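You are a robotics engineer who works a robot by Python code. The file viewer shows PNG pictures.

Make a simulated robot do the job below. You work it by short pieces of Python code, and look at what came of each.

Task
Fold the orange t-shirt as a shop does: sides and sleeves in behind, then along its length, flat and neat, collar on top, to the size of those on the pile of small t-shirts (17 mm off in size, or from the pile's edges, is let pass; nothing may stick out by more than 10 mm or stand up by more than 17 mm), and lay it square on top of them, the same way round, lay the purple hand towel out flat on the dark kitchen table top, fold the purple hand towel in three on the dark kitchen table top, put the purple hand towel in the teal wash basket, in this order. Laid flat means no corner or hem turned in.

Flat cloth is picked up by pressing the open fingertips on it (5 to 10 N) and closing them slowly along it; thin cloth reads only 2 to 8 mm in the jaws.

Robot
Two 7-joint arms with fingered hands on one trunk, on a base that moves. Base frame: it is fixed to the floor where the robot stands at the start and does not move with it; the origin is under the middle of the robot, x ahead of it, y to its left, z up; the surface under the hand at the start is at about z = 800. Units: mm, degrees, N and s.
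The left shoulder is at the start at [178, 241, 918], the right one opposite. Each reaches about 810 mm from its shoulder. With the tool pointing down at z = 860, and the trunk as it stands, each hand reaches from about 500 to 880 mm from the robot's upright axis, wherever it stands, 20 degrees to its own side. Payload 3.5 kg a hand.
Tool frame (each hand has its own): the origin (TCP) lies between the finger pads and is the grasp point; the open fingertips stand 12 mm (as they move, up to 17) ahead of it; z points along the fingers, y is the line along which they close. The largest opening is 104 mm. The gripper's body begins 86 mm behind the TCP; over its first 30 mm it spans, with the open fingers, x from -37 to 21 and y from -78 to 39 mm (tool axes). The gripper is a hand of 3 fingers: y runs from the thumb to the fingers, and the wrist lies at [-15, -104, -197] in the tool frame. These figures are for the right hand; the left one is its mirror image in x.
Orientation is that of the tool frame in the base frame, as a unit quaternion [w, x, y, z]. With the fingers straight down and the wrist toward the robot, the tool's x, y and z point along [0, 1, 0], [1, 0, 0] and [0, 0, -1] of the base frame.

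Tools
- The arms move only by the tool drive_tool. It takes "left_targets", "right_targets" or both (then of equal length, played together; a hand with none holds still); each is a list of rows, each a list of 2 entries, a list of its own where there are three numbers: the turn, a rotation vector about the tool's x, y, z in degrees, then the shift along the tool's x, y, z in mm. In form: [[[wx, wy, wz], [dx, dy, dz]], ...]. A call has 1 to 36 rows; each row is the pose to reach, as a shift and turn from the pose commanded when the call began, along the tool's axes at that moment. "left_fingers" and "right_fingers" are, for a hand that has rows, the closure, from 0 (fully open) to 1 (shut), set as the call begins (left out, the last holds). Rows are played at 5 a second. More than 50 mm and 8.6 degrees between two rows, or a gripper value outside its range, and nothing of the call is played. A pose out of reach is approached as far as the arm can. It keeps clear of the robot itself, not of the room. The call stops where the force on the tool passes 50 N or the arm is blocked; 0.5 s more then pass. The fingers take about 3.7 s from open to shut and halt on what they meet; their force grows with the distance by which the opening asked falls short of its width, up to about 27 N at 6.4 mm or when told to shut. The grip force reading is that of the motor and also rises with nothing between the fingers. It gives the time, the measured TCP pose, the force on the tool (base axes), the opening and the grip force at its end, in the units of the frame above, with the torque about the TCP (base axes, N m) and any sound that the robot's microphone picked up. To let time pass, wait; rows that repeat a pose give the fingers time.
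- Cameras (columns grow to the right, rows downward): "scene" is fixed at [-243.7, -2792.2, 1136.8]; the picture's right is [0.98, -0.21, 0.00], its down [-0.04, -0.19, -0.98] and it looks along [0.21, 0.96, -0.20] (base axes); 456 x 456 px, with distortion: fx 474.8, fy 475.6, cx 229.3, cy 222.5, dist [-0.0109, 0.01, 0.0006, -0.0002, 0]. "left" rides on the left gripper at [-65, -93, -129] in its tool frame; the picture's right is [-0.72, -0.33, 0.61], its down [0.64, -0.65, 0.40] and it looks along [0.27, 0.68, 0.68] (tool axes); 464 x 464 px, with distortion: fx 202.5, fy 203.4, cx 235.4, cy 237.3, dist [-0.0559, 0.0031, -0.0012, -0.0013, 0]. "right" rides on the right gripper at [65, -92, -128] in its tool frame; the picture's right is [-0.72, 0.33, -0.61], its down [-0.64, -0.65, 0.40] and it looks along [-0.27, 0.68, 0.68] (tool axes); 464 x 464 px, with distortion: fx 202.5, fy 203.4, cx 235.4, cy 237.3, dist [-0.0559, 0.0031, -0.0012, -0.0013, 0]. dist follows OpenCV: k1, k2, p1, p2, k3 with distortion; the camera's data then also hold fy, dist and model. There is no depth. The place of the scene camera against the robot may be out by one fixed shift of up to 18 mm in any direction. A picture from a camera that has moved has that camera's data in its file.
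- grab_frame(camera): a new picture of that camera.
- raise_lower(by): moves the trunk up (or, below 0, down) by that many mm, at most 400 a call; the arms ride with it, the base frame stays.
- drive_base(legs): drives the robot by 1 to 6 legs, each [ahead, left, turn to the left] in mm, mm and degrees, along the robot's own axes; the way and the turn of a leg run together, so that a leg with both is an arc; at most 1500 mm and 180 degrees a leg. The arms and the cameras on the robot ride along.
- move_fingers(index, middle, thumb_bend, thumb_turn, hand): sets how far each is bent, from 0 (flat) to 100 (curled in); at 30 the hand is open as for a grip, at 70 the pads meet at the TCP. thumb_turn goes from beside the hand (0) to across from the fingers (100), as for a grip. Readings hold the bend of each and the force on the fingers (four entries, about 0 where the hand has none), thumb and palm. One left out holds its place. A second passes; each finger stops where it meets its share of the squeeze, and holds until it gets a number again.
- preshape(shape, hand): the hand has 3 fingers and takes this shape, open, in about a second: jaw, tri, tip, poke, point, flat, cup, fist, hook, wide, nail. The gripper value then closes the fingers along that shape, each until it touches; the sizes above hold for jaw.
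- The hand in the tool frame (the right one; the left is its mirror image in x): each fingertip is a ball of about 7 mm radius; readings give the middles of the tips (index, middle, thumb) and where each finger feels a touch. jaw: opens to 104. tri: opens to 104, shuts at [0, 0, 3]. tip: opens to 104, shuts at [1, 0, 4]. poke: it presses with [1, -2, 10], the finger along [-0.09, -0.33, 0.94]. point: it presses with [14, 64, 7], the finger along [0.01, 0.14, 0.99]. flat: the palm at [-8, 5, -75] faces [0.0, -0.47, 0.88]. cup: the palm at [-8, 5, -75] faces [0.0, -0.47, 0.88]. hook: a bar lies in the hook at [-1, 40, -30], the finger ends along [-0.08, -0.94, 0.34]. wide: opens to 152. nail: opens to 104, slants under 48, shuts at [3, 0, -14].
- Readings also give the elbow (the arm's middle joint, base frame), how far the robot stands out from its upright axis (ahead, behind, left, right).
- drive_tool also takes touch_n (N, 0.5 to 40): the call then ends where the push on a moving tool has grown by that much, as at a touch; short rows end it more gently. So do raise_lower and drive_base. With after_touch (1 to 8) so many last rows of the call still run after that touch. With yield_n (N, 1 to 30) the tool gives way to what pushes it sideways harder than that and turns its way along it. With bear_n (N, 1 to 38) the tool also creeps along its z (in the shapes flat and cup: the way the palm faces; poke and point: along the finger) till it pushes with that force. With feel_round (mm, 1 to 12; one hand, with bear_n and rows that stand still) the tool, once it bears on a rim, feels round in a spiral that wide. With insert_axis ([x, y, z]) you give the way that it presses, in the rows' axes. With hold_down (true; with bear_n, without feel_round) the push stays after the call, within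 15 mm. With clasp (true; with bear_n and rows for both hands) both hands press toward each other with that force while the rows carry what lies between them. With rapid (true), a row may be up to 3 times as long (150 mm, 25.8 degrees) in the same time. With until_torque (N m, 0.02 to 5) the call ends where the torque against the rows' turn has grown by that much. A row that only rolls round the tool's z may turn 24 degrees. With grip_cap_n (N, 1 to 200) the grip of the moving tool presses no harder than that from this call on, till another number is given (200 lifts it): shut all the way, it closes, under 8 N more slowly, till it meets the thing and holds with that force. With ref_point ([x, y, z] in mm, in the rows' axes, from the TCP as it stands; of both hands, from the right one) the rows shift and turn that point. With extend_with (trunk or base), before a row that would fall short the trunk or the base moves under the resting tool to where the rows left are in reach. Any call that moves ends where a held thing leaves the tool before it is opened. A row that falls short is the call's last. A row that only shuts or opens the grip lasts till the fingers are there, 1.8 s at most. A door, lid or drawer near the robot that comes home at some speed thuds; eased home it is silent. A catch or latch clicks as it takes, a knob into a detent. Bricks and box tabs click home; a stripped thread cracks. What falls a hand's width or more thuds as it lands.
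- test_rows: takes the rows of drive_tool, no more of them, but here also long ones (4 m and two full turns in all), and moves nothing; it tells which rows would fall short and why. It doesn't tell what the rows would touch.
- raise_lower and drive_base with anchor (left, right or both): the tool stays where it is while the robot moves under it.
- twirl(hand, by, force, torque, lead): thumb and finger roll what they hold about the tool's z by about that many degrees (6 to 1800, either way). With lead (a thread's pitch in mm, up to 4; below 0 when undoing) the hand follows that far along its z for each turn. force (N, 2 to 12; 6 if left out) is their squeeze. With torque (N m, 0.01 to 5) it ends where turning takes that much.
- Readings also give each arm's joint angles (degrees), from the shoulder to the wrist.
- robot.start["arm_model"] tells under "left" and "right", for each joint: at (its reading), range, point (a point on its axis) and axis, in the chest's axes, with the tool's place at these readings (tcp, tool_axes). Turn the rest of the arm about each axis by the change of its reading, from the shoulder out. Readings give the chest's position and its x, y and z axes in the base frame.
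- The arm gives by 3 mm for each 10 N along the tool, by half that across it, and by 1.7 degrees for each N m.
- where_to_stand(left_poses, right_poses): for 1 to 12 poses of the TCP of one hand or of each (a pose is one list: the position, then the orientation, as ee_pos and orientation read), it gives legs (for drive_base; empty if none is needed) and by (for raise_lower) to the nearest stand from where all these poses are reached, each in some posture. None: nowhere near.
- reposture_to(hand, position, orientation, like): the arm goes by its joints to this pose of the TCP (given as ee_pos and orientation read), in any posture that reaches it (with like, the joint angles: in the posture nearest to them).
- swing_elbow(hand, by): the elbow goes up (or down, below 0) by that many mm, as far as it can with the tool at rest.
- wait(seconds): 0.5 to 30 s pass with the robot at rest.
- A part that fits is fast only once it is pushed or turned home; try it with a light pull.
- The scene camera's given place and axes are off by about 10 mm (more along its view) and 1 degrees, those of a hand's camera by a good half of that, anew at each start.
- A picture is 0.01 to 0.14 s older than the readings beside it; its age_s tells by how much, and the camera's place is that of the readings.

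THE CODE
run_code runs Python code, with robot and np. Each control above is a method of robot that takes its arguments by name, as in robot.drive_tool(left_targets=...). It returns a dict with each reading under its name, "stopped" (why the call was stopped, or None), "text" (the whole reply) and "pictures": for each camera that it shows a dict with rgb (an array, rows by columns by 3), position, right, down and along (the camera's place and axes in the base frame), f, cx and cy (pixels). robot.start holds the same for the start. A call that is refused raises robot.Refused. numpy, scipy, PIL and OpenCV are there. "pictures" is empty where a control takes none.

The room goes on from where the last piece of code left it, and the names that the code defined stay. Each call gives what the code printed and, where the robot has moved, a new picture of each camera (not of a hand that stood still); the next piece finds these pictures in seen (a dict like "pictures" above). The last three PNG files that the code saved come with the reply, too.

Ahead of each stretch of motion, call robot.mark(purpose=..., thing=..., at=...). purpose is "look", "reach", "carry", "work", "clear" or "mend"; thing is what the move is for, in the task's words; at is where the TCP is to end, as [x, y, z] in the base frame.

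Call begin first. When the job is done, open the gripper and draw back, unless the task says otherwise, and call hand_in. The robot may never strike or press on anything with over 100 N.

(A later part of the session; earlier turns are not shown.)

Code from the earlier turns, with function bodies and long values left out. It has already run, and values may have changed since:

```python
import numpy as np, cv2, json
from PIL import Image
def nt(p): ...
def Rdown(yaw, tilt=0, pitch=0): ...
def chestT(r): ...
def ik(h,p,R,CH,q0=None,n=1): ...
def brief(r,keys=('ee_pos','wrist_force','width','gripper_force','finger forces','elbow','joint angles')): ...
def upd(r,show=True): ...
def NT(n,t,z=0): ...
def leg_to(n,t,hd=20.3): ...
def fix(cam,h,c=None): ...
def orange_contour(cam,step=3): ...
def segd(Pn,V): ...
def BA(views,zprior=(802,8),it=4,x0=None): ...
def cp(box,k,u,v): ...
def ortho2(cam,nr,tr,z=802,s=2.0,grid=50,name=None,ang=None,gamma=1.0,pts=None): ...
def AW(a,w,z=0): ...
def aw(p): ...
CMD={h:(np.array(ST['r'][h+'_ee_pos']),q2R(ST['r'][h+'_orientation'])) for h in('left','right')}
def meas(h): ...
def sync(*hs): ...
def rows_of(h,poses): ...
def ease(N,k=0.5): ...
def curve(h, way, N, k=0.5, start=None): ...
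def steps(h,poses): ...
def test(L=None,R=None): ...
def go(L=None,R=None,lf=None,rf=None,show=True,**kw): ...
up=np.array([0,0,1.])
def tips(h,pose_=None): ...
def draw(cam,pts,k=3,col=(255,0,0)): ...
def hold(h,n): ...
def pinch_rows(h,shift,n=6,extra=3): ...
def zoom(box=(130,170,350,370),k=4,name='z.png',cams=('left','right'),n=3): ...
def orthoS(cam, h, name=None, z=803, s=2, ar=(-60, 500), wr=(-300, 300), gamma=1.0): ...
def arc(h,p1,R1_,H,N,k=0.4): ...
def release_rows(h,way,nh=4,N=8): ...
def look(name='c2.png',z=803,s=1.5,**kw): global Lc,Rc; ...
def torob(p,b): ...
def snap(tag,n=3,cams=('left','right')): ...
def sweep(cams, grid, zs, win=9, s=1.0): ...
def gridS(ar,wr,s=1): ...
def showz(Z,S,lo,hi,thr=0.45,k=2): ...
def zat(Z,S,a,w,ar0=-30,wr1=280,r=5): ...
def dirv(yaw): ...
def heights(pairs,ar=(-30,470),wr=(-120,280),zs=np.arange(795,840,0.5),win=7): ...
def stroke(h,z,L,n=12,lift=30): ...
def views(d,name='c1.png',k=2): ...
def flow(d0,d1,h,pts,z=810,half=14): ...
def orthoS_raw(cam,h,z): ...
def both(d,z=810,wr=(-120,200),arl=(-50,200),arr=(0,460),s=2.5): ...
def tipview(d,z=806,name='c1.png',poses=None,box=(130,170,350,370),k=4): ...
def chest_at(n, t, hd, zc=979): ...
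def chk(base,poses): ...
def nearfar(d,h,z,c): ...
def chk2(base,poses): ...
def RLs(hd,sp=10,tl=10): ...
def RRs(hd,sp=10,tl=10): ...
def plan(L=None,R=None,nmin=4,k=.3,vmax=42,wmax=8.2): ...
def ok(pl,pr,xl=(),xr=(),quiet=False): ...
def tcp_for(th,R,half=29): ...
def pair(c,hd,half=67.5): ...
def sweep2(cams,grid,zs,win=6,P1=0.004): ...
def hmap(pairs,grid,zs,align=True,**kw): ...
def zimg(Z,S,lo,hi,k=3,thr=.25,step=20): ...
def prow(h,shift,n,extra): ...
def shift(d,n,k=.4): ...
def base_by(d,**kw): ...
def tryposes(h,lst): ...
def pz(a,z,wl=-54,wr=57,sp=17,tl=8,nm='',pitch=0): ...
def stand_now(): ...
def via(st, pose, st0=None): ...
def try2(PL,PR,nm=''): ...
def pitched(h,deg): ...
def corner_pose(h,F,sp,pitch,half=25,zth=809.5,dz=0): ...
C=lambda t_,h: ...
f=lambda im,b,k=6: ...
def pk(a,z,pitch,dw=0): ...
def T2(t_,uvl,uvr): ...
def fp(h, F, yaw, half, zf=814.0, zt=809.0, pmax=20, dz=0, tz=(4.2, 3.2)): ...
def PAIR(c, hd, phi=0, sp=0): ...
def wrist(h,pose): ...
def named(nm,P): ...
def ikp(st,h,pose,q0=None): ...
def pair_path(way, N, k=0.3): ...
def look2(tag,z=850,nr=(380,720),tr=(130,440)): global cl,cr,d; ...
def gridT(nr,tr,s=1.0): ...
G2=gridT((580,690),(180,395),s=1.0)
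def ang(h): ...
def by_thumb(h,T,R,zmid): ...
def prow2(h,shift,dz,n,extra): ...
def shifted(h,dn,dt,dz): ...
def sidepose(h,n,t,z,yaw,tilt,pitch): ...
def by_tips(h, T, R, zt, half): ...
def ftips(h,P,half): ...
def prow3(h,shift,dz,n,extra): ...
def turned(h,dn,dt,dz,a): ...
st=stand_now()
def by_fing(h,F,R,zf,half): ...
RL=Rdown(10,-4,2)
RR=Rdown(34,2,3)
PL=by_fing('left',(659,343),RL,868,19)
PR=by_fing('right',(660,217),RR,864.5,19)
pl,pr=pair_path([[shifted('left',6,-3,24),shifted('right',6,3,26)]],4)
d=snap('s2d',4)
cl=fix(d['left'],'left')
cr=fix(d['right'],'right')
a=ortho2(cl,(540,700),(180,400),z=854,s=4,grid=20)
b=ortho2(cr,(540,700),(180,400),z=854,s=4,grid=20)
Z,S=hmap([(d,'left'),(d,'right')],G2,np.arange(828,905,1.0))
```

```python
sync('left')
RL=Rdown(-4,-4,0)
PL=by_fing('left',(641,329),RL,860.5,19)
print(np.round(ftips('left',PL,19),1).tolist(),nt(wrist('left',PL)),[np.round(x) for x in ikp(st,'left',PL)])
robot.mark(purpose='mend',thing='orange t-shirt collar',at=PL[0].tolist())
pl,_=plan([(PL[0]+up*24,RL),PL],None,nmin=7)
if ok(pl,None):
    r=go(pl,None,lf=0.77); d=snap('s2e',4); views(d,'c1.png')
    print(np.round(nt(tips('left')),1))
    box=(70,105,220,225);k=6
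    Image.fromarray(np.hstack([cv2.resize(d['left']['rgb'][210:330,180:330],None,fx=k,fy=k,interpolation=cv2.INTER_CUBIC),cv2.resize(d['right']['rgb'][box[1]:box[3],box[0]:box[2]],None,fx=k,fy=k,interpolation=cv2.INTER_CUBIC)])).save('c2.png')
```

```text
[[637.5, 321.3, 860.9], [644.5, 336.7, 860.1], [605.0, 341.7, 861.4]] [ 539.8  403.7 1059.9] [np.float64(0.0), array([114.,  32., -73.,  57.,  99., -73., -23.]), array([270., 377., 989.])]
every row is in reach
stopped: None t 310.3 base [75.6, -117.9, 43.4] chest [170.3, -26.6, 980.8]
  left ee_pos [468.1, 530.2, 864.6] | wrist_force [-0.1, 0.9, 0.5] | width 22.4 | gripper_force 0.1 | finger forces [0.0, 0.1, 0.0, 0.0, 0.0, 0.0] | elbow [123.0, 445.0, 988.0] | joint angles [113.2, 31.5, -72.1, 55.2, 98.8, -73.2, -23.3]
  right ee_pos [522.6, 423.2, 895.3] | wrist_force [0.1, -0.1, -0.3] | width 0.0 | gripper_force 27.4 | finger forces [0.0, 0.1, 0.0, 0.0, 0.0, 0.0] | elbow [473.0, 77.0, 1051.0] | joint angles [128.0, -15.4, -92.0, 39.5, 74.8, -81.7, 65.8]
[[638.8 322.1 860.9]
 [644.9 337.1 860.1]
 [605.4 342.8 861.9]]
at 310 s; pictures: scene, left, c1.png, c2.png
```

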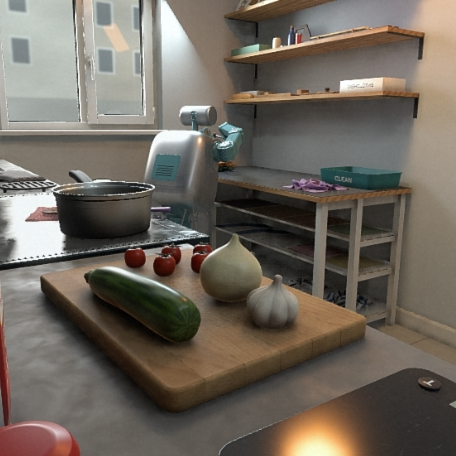

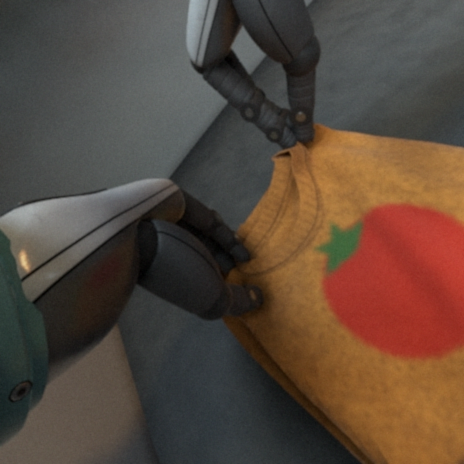

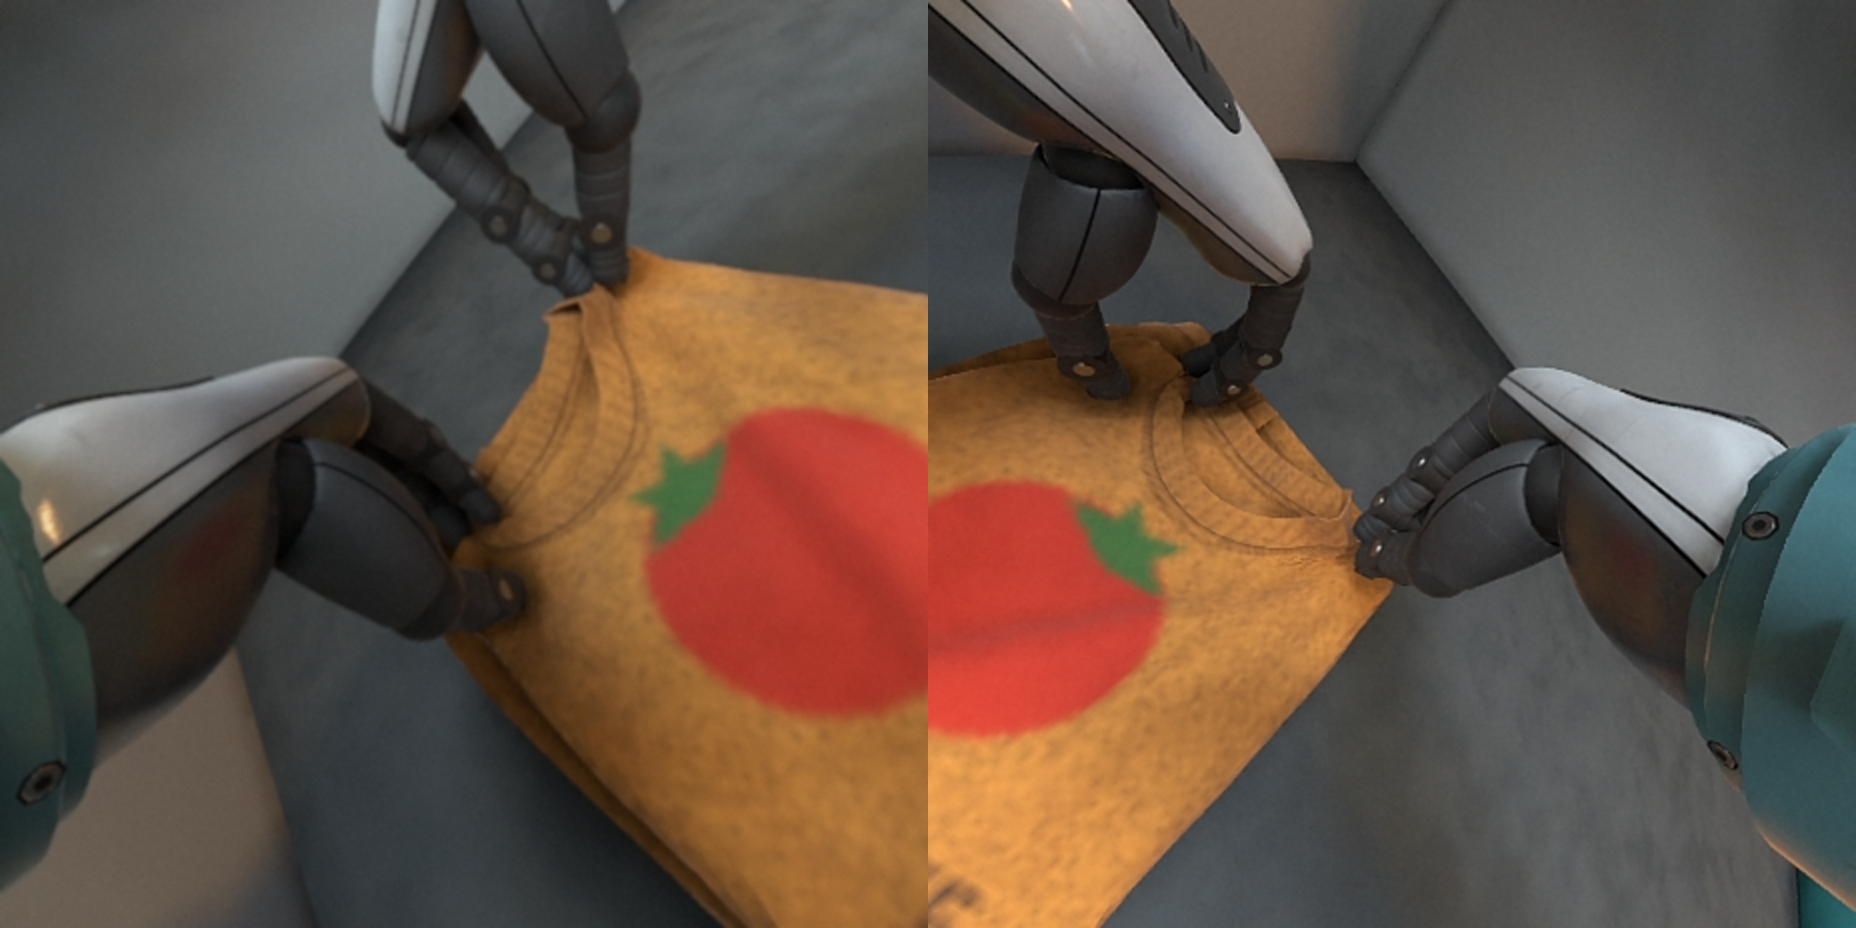

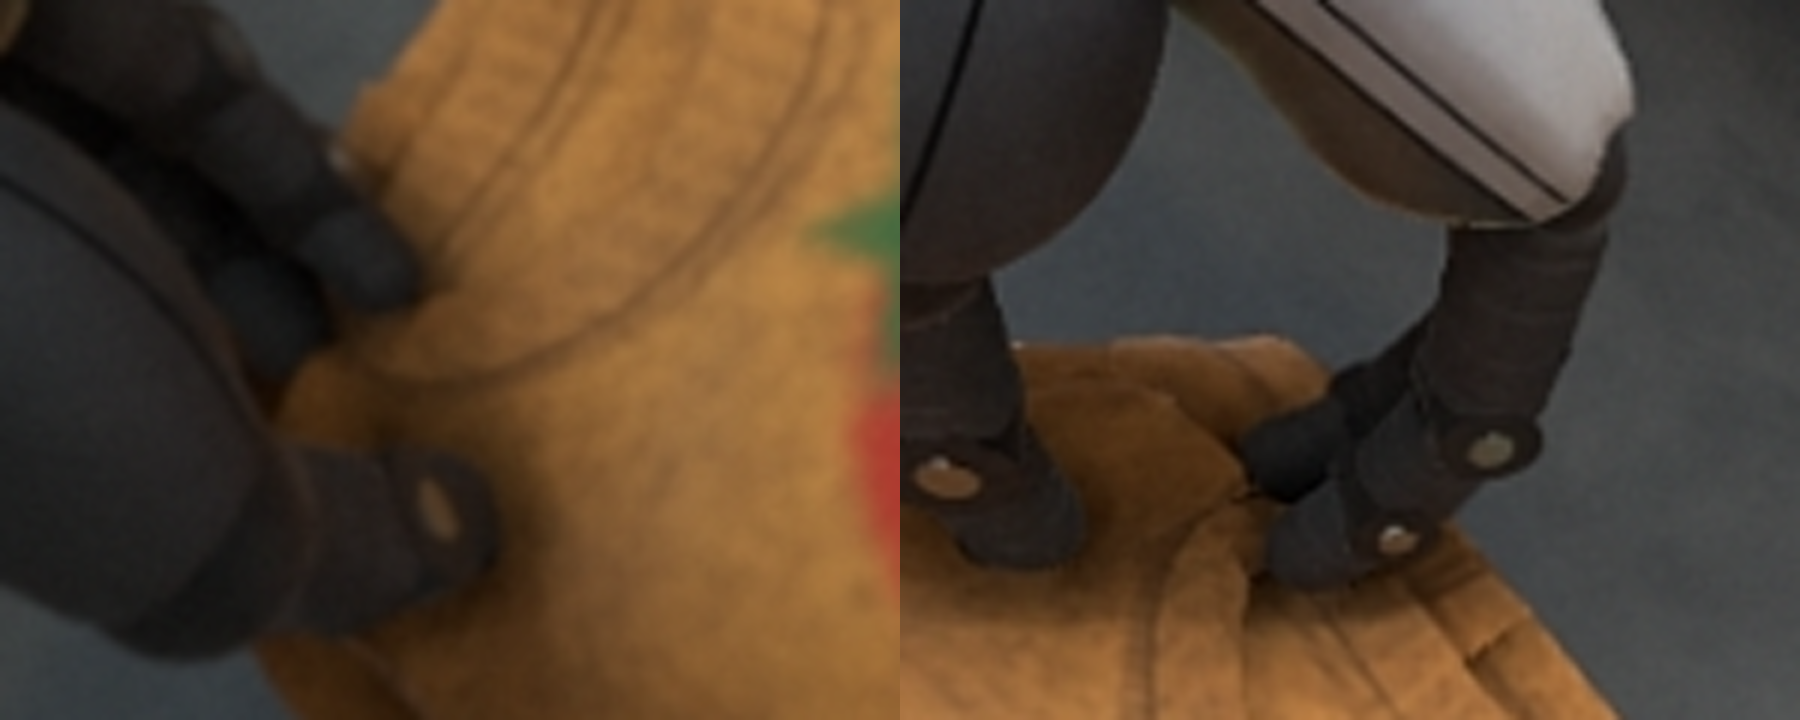

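```python
sync('left')
pl=prow3('left',-6,-2.5,4,3)
r=go(pl,None,lf=1); print(np.round(nt(tips('left')),1))
d1=snap('s2f',3)
sync('left')
pl,_=plan([shifted('left',9,-1,33)],None,nmin=4)
r=go(pl,None); d=snap('s2g',4); views(d,'c1.png')
cl=fix(d['left'],'left');cr=fix(d['right'],'right')
a=ortho2(cl,(540,700),(180,400),z=854,s=4,grid=20); b=ortho2(cr,(540,700),(180,400),z=854,s=4,grid=20)
Image.fromarray(np.hstack([a,b])).save('c2.png')
Z,S=hmap([(d,'left'),(d,'right')],G2,np.arange(828,905,1.0))
Image.fromarray(zimg(Z,S,835,895,k=7,step=8)).save('c3.png')
print(np.round(nt(tips('left')),1),np.round(nt(tips('right')),1))
```

```text
stopped: None t 312.1 base [75.6, -117.9, 43.4] chest [170.2, -26.8, 980.8]
  left ee_pos [462.2, 530.3, 862.9] | wrist_force [0.8, -0.1, 2.0] | width 0.0 | gripper_force 26.7 | finger forces [0.0, 0.1, 0.0, 0.0, 0.0, 0.0] | elbow [117.0, 447.0, 986.0] | joint angles [112.7, 32.9, -71.9, 57.2, 98.8, -73.1, -22.8]
  right ee_pos [522.5, 423.0, 895.4] | wrist_force [-0.1, 0.0, -0.4] | width 0.0 | gripper_force 27.2 | finger forces [0.1, 0.1, 0.0, 0.0, 0.0, 0.1] | elbow [473.0, 77.0, 1051.0] | joint angles [128.0, -15.4, -92.0, 39.5, 74.8, -81.7, 65.8]
[[612.6 333.  861.1]
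 [626.8 345.3 857.2]
 [616.4 339.  860.9]]
stopped: None t 313.7 base [75.6, -117.9, 43.4] chest [170.0, -27.0, 982.3]
  left ee_pos [471.0, 532.6, 896.1] | wrist_force [0.3, 0.9, 0.1] | width 0.0 | gripper_force 27.0 | finger forces [0.1, 0.1, 0.1, 0.0, 0.0, 0.0] | elbow [135.0, 438.0, 1009.0] | joint angles [117.1, 28.9, -72.8, 49.7, 100.4, -76.1, -24.9]
  right ee_pos [522.8, 423.2, 895.6] | wrist_force [-0.1, 0.1, -0.4] | width 0.0 | gripper_force 26.5 | finger forces [0.0, 0.0, 0.0, 0.0, 0.1, 0.0] | elbow [472.0, 77.0, 1052.0] | joint angles [127.8, -15.5, -92.1, 39.4, 74.7, -81.6, 65.7]
shift 0; [[619.9 332.3 894.5]
 [636.8 347.2 889.6]
 [628.7 338.  895. ]] [[637.5 221.9 891.3]
 [637.6 204.8 891.3]
 [629.6 212.7 893.1]]
at 314 s; pictures: scene, left, c1.png, c2.png, c3.png
```

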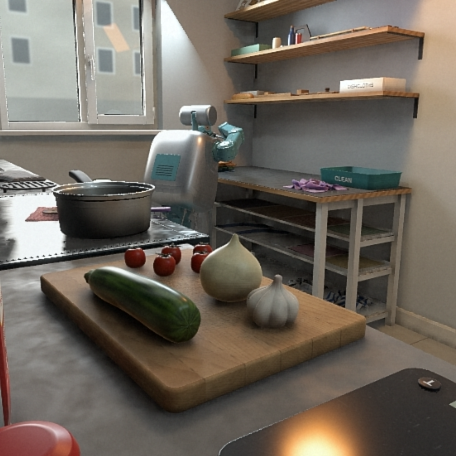

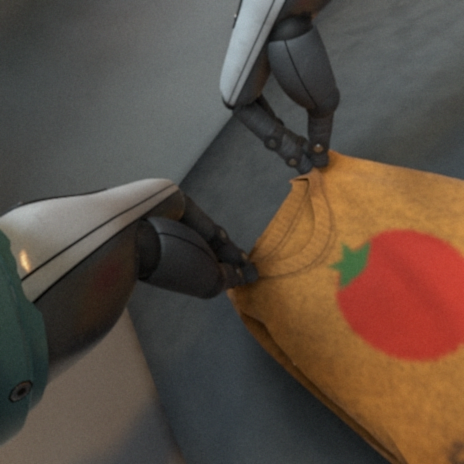

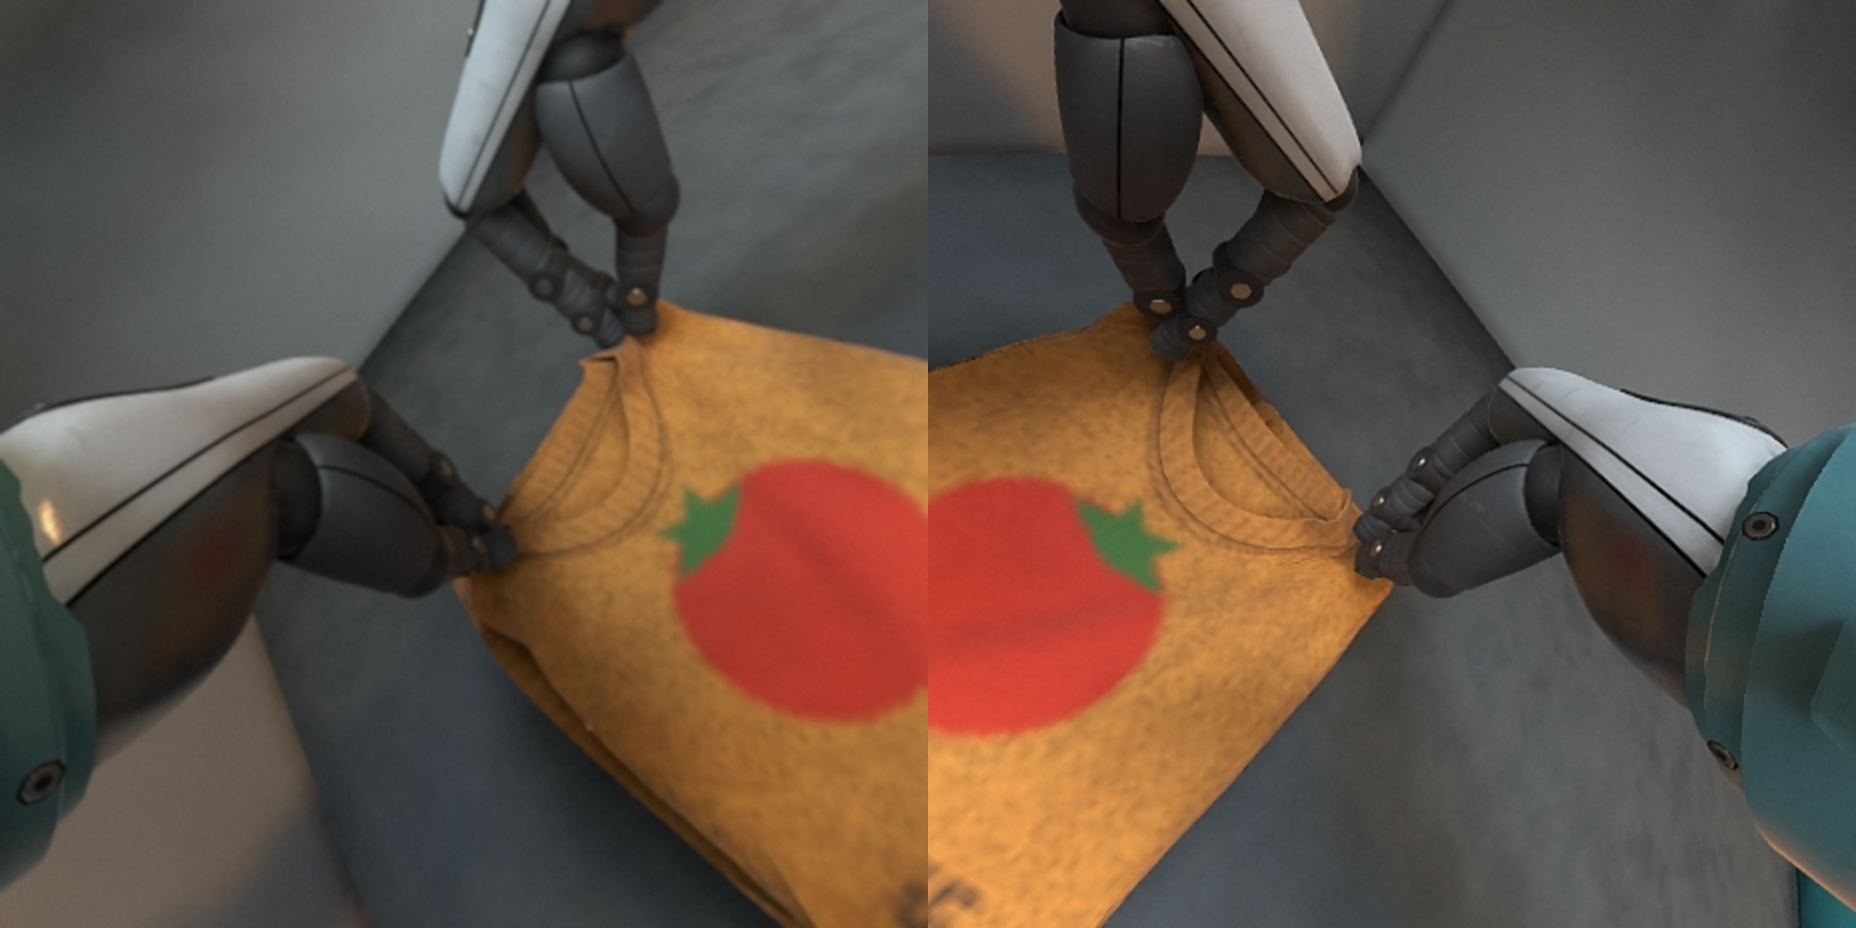

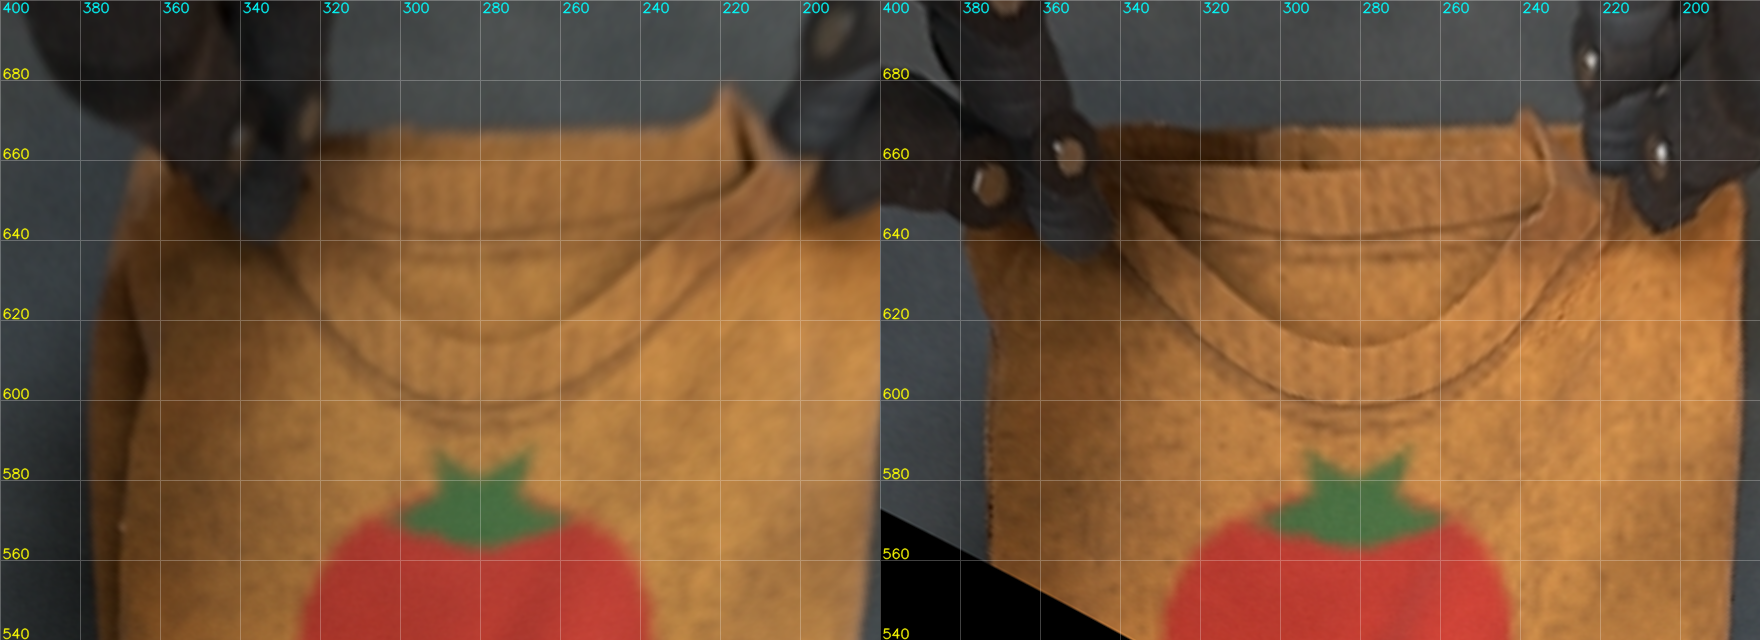

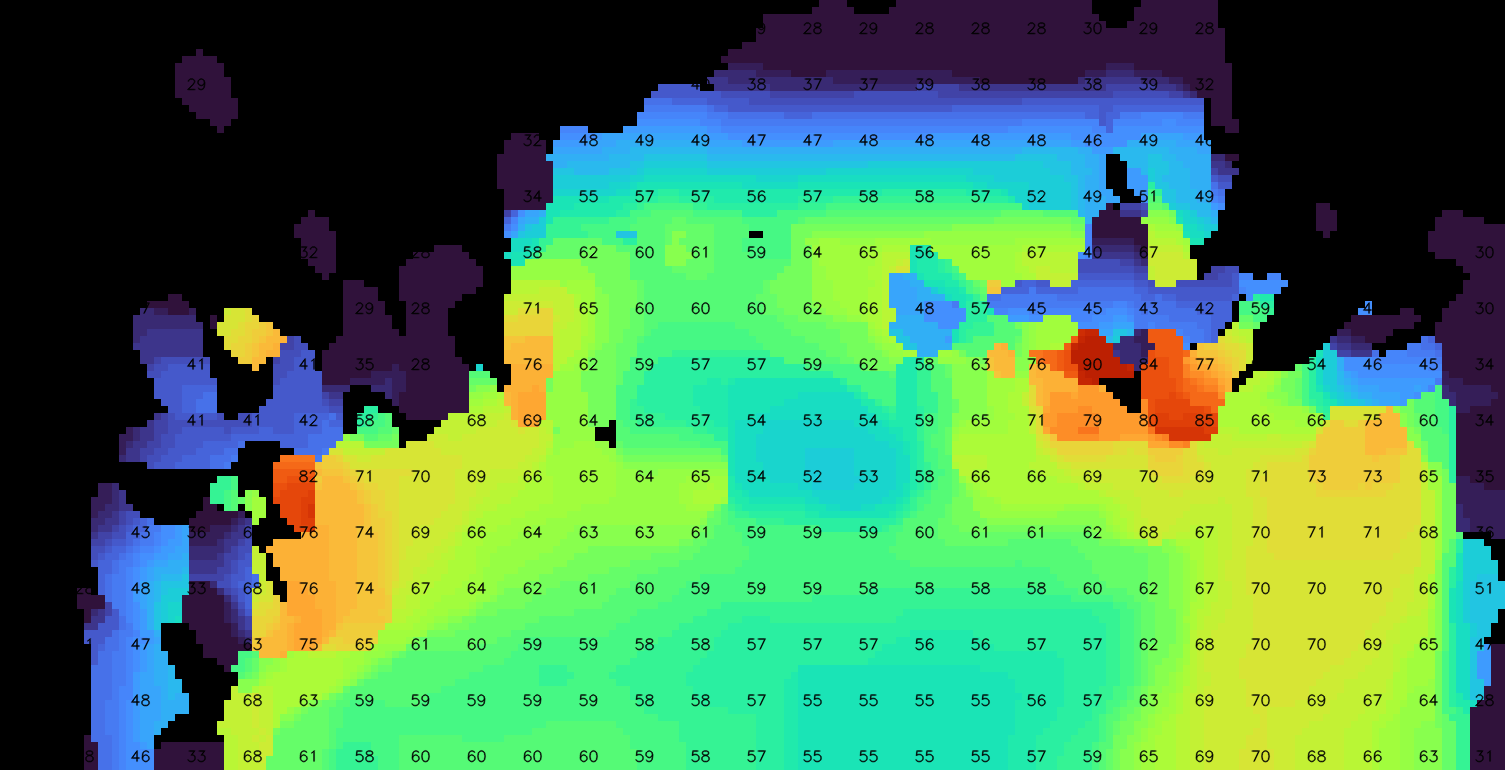

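```python
sync()
robot.mark(purpose='mend',thing='orange t-shirt collar',at=shifted('left',18,3,0)[0].tolist())
pl,pr=pair_path([[shifted('left',7,2,9),shifted('right',6,2,9)],[shifted('left',18,3,2),shifted('right',15,3,2)]],6)
if ok(pl,pr):
    r=go(pl,pr); d=snap('s2h',4); views(d,'c1.png')
    cl=fix(d['left'],'left');cr=fix(d['right'],'right')
    a=ortho2(cl,(450,700),(180,400),z=854,s=4,grid=20); b=ortho2(cr,(450,700),(180,400),z=854,s=4,grid=20)
    Image.fromarray(np.hstack([a,b])).save('c2.png')
    Z,S=hmap([(d,'left'),(d,'right')],G2,np.arange(828,905,1.0))
    Image.fromarray(zimg(Z,S,835,895,k=7,step=8)).save('c3.png')
    print(np.round(nt(tips('left')),1),np.round(nt(tips('right')),1),nt(cl['position']),nt(cr['position']))
```

```text
every row is in reach
stopped: None t 315.6 base [75.6, -117.9, 43.4] chest [169.7, -27.2, 982.4]
  left ee_pos [486.1, 541.7, 897.3] | wrist_force [0.0, 0.0, 0.8] | width 0.0 | gripper_force 26.8 | finger forces [0.0, 0.0, 0.0, 0.0, 0.0, 0.0] | elbow [163.0, 423.0, 1016.0] | joint angles [118.2, 22.7, -72.2, 37.8, 100.4, -77.3, -30.7]
  right ee_pos [535.3, 430.9, 897.2] | wrist_force [0.0, 0.3, -0.1] | width 0.0 | gripper_force 26.7 | finger forces [0.1, 0.1, 0.0, 0.0, 0.0, 0.1] | elbow [454.0, 86.0, 1047.0] | joint angles [127.0, -19.4, -91.4, 29.0, 74.7, -80.0, 59.4]
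shift 0; [[637.2 335.6 895.7]
 [654.1 350.5 890.8]
 [646.  341.3 896.2]] [[651.9 224.7 892.9]
 [652.  207.7 892.9]
 [644.  215.6 894.7]] [ 541.3  331.7 1028. ] [ 550.3  252.1 1038.3]
at 316 s; pictures: scene, right, left, c1.png, c2.png, c3.png
```

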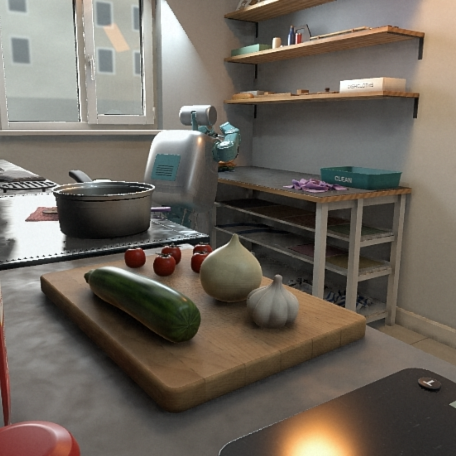

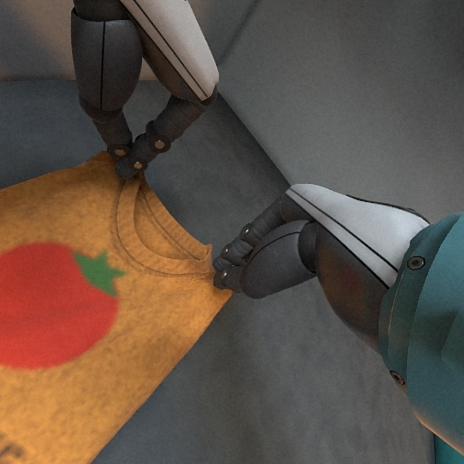

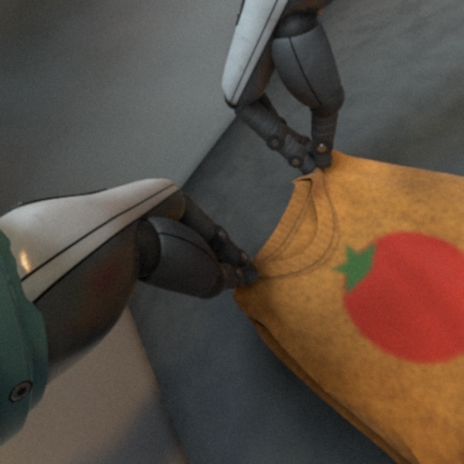

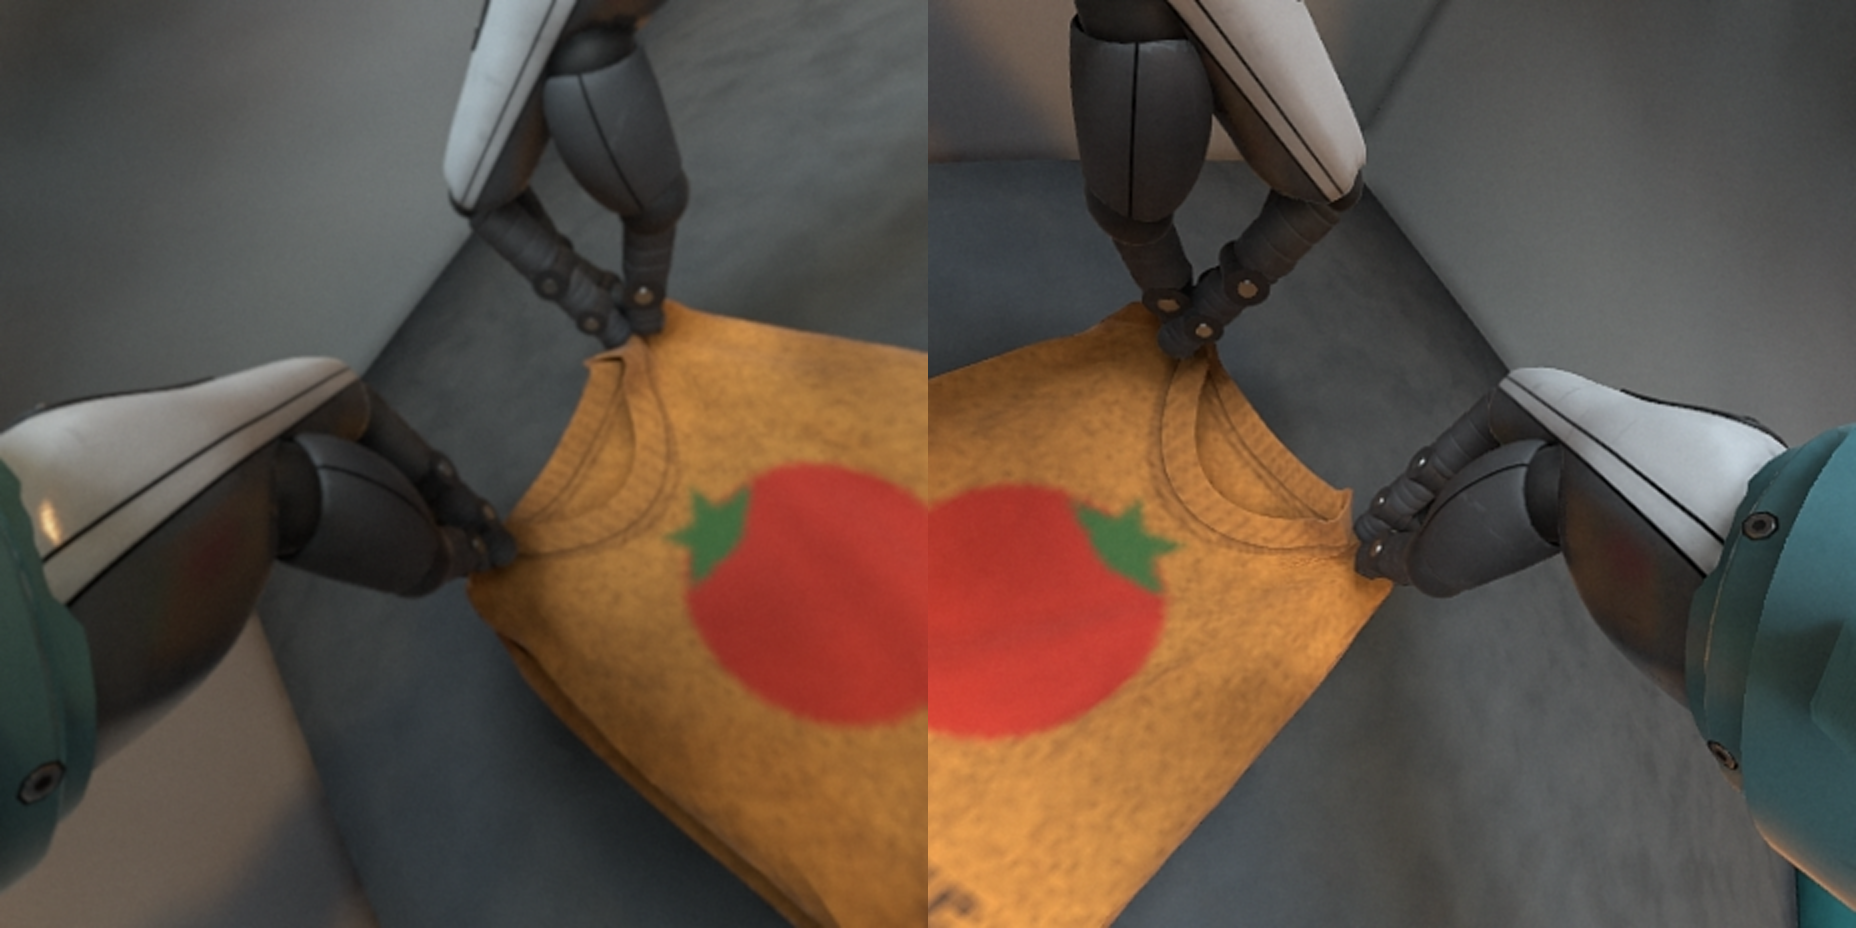

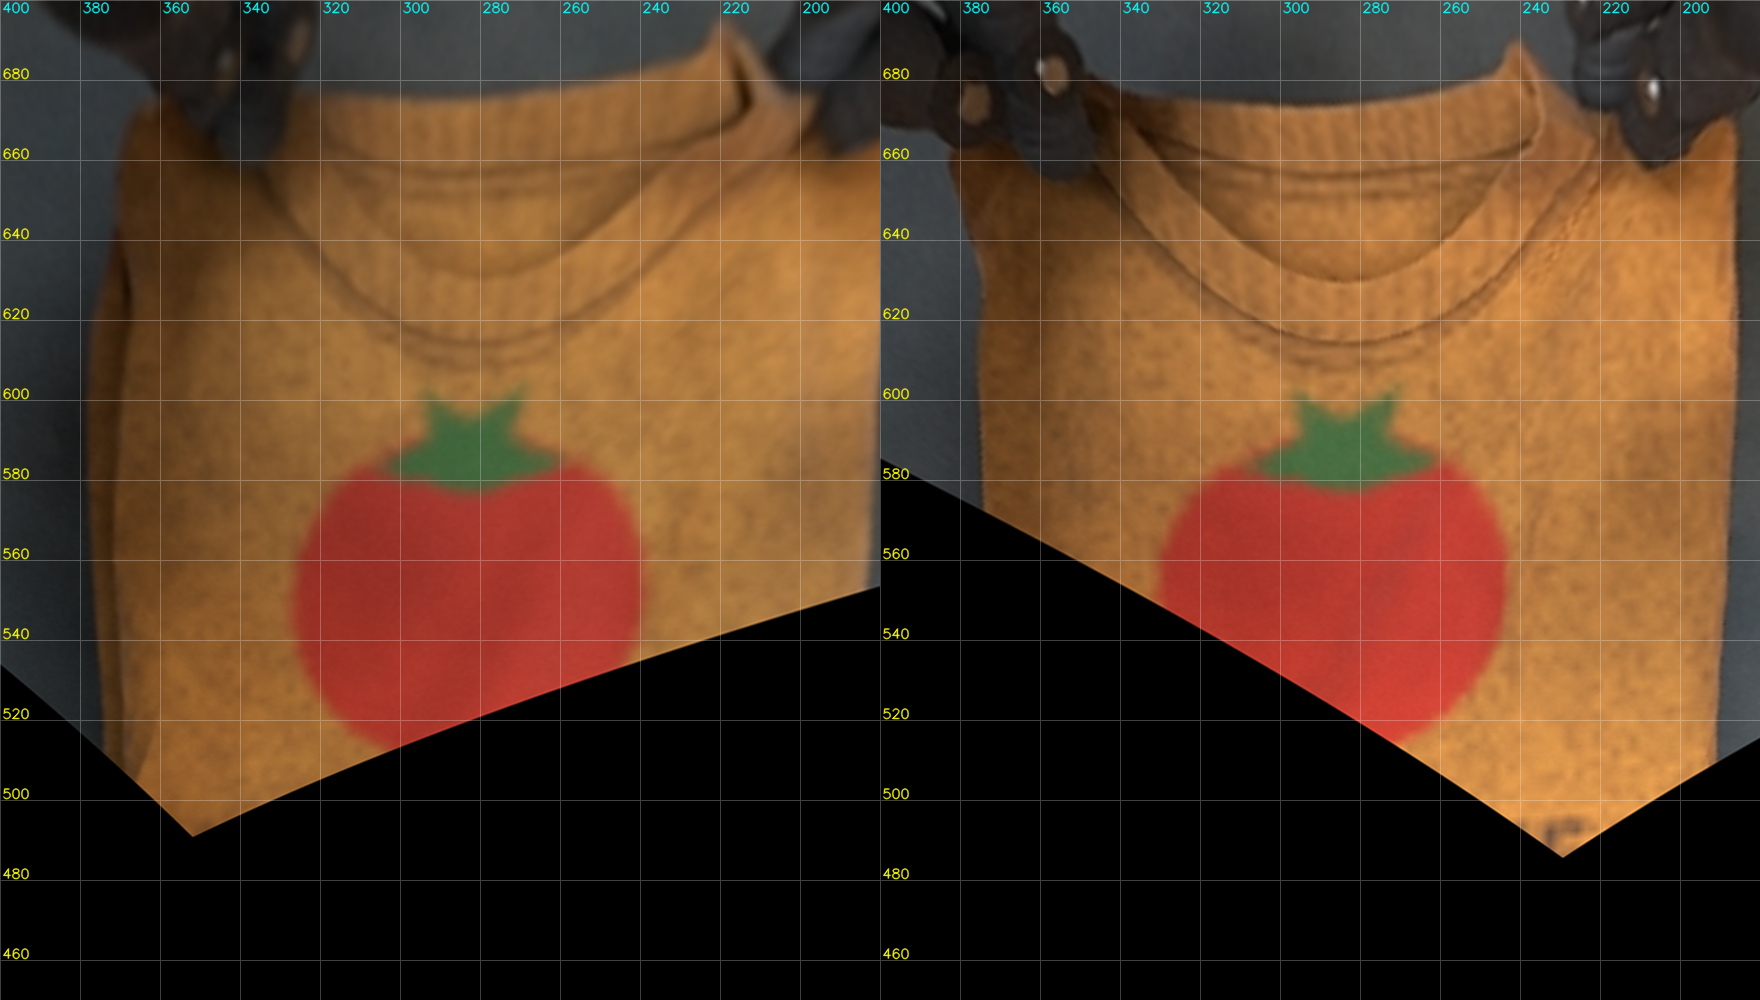

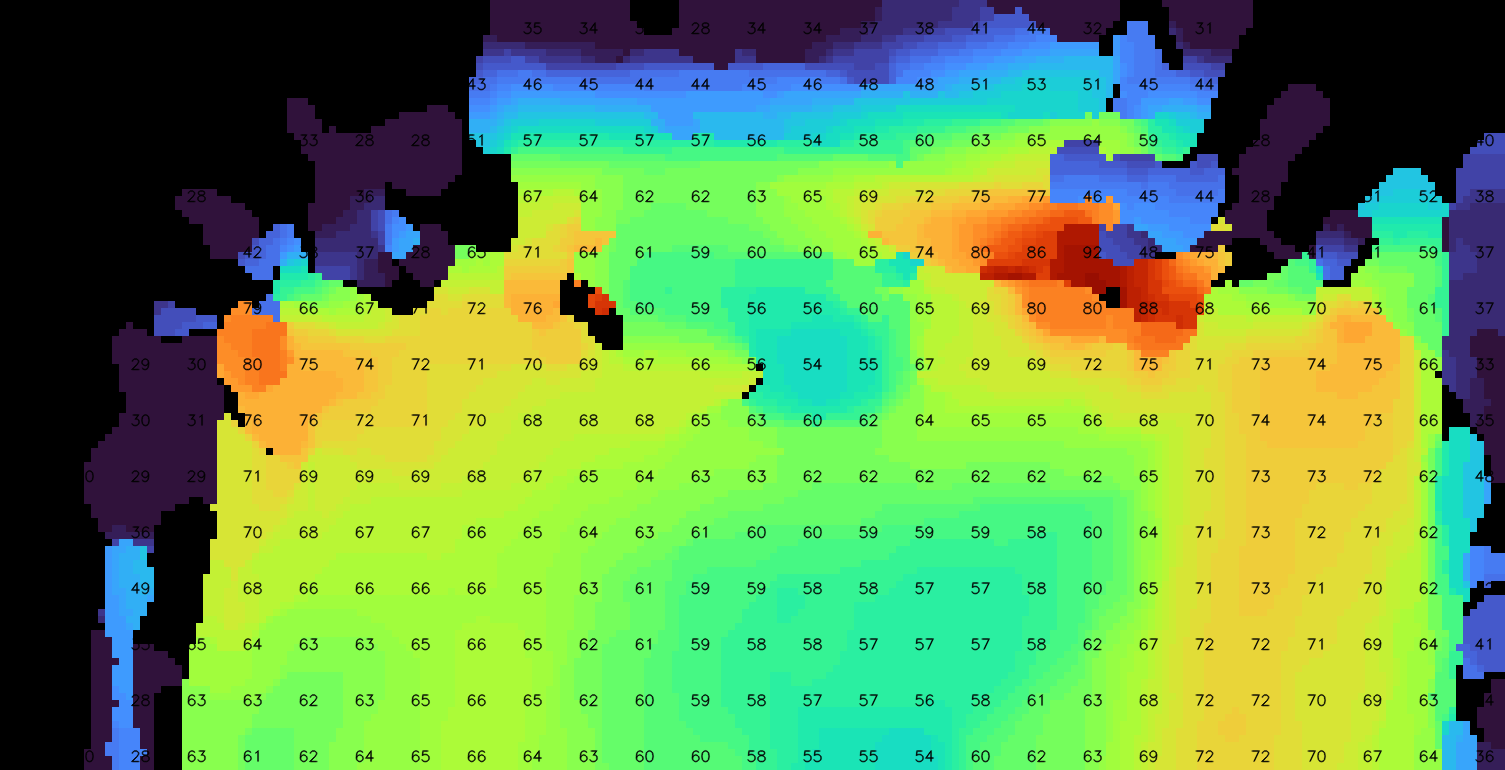

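```python
sync()
robot.mark(purpose='clear',thing='orange t-shirt collar',at=NT(686,345,872).tolist())
print(nt(CMD['left'][0]),nt(CMD['right'][0]))
w1=[sidepose('left',649,339,874,0,-4,-2),sidepose('right',651,215,874,34,2,-1)]
w2=[sidepose('left',686,341,872,6,-4,-7),sidepose('right',688,216,872,35,2,-7)]
for P in(w1,w2):
    out=[]
    for h,p in zip(('left','right'),P):
        e,q,el=ikp(st,h,p); out.append(f"{h[0]} e{e:.0f} j2 {q[1]:.0f} j4 {q[3]:.0f} {np.round(ftips(h,p,19)).tolist()}")
    print(' | '.join(out))
pl,pr=pair_path([w1],4)
sv=dict(CMD); CMD['left']=w1[0];CMD['right']=w1[1]
pl2,pr2=pair_path([w2],6); pl2=hold('left',3)+pl2; pr2=hold('right',3)+pr2; CMD.update(sv)
if ok(pl,pr,pl2,pr2):
    go(pl,pr,show=False)
    r=go(pl2,pr2,lf=0.77,rf=0.77); d=snap('s2i',4); views(d,'c1.png')
    cl=fix(d['left'],'left');cr=fix(d['right'],'right')
    a=ortho2(cl,(540,710),(180,400),z=854,s=4,grid=20); b=ortho2(cr,(540,710),(180,400),z=854,s=4,grid=20)
    Image.fromarray(np.hstack([a,b])).save('c2.png')
    Z,S=hmap([(d,'left'),(d,'right')],gridT((580,700),(180,395)),np.arange(828,895,1.0))
    Image.fromarray(zimg(Z,S,835,885,k=7,step=8)).save('c3.png')
    print(nt(cl['position']),nt(cr['position']))
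```

```text
[643.8 339.4 897.3] [651.5 218.4 897.2]
l e0 j2 28 j4 49 [[665.0, 327.0, 871.0], [671.0, 342.0, 870.0], [631.0, 345.0, 870.0]] | r e0 j2 -12 j4 47 [[668.0, 225.0, 871.0], [672.0, 209.0, 870.0], [633.0, 210.0, 871.0]]
l e0 j2 24 j4 43 [[703.0, 330.0, 871.0], [707.0, 347.0, 870.0], [668.0, 344.0, 867.0]] | r e0 j2 -12 j4 45 [[705.0, 227.0, 871.0], [709.0, 210.0, 870.0], [670.0, 211.0, 867.0]]
every row is in reach
stopped: None t 320.0 base [75.6, -117.9, 43.4] chest [169.8, -27.2, 982.4]
  left ee_pos [525.6, 558.1, 871.9] | wrist_force [-0.2, -0.7, 0.5] | width 23.6 | gripper_force 0.0 | finger forces [0.0, 0.0, 0.0, 0.0, 0.0, 0.0] | elbow [166.0, 424.0, 994.0] | joint angles [113.8, 22.4, -71.6, 40.4, 95.1, -63.8, -21.4]
  right ee_pos [570.6, 441.5, 871.9] | wrist_force [-0.3, -0.3, 0.1] | width 24.4 | gripper_force 0.1 | finger forces [0.0, 0.0, 0.0, 0.0, 0.0, 0.1] | elbow [491.0, 72.0, 1033.0] | joint angles [123.9, -12.2, -96.1, 43.0, 64.8, -72.7, 69.6]
shift -1; [572.7 317.2 991.1] [564.7 242.8 995.4]
at 320 s; pictures: scene, right, left, c1.png, c2.png, c3.png
```

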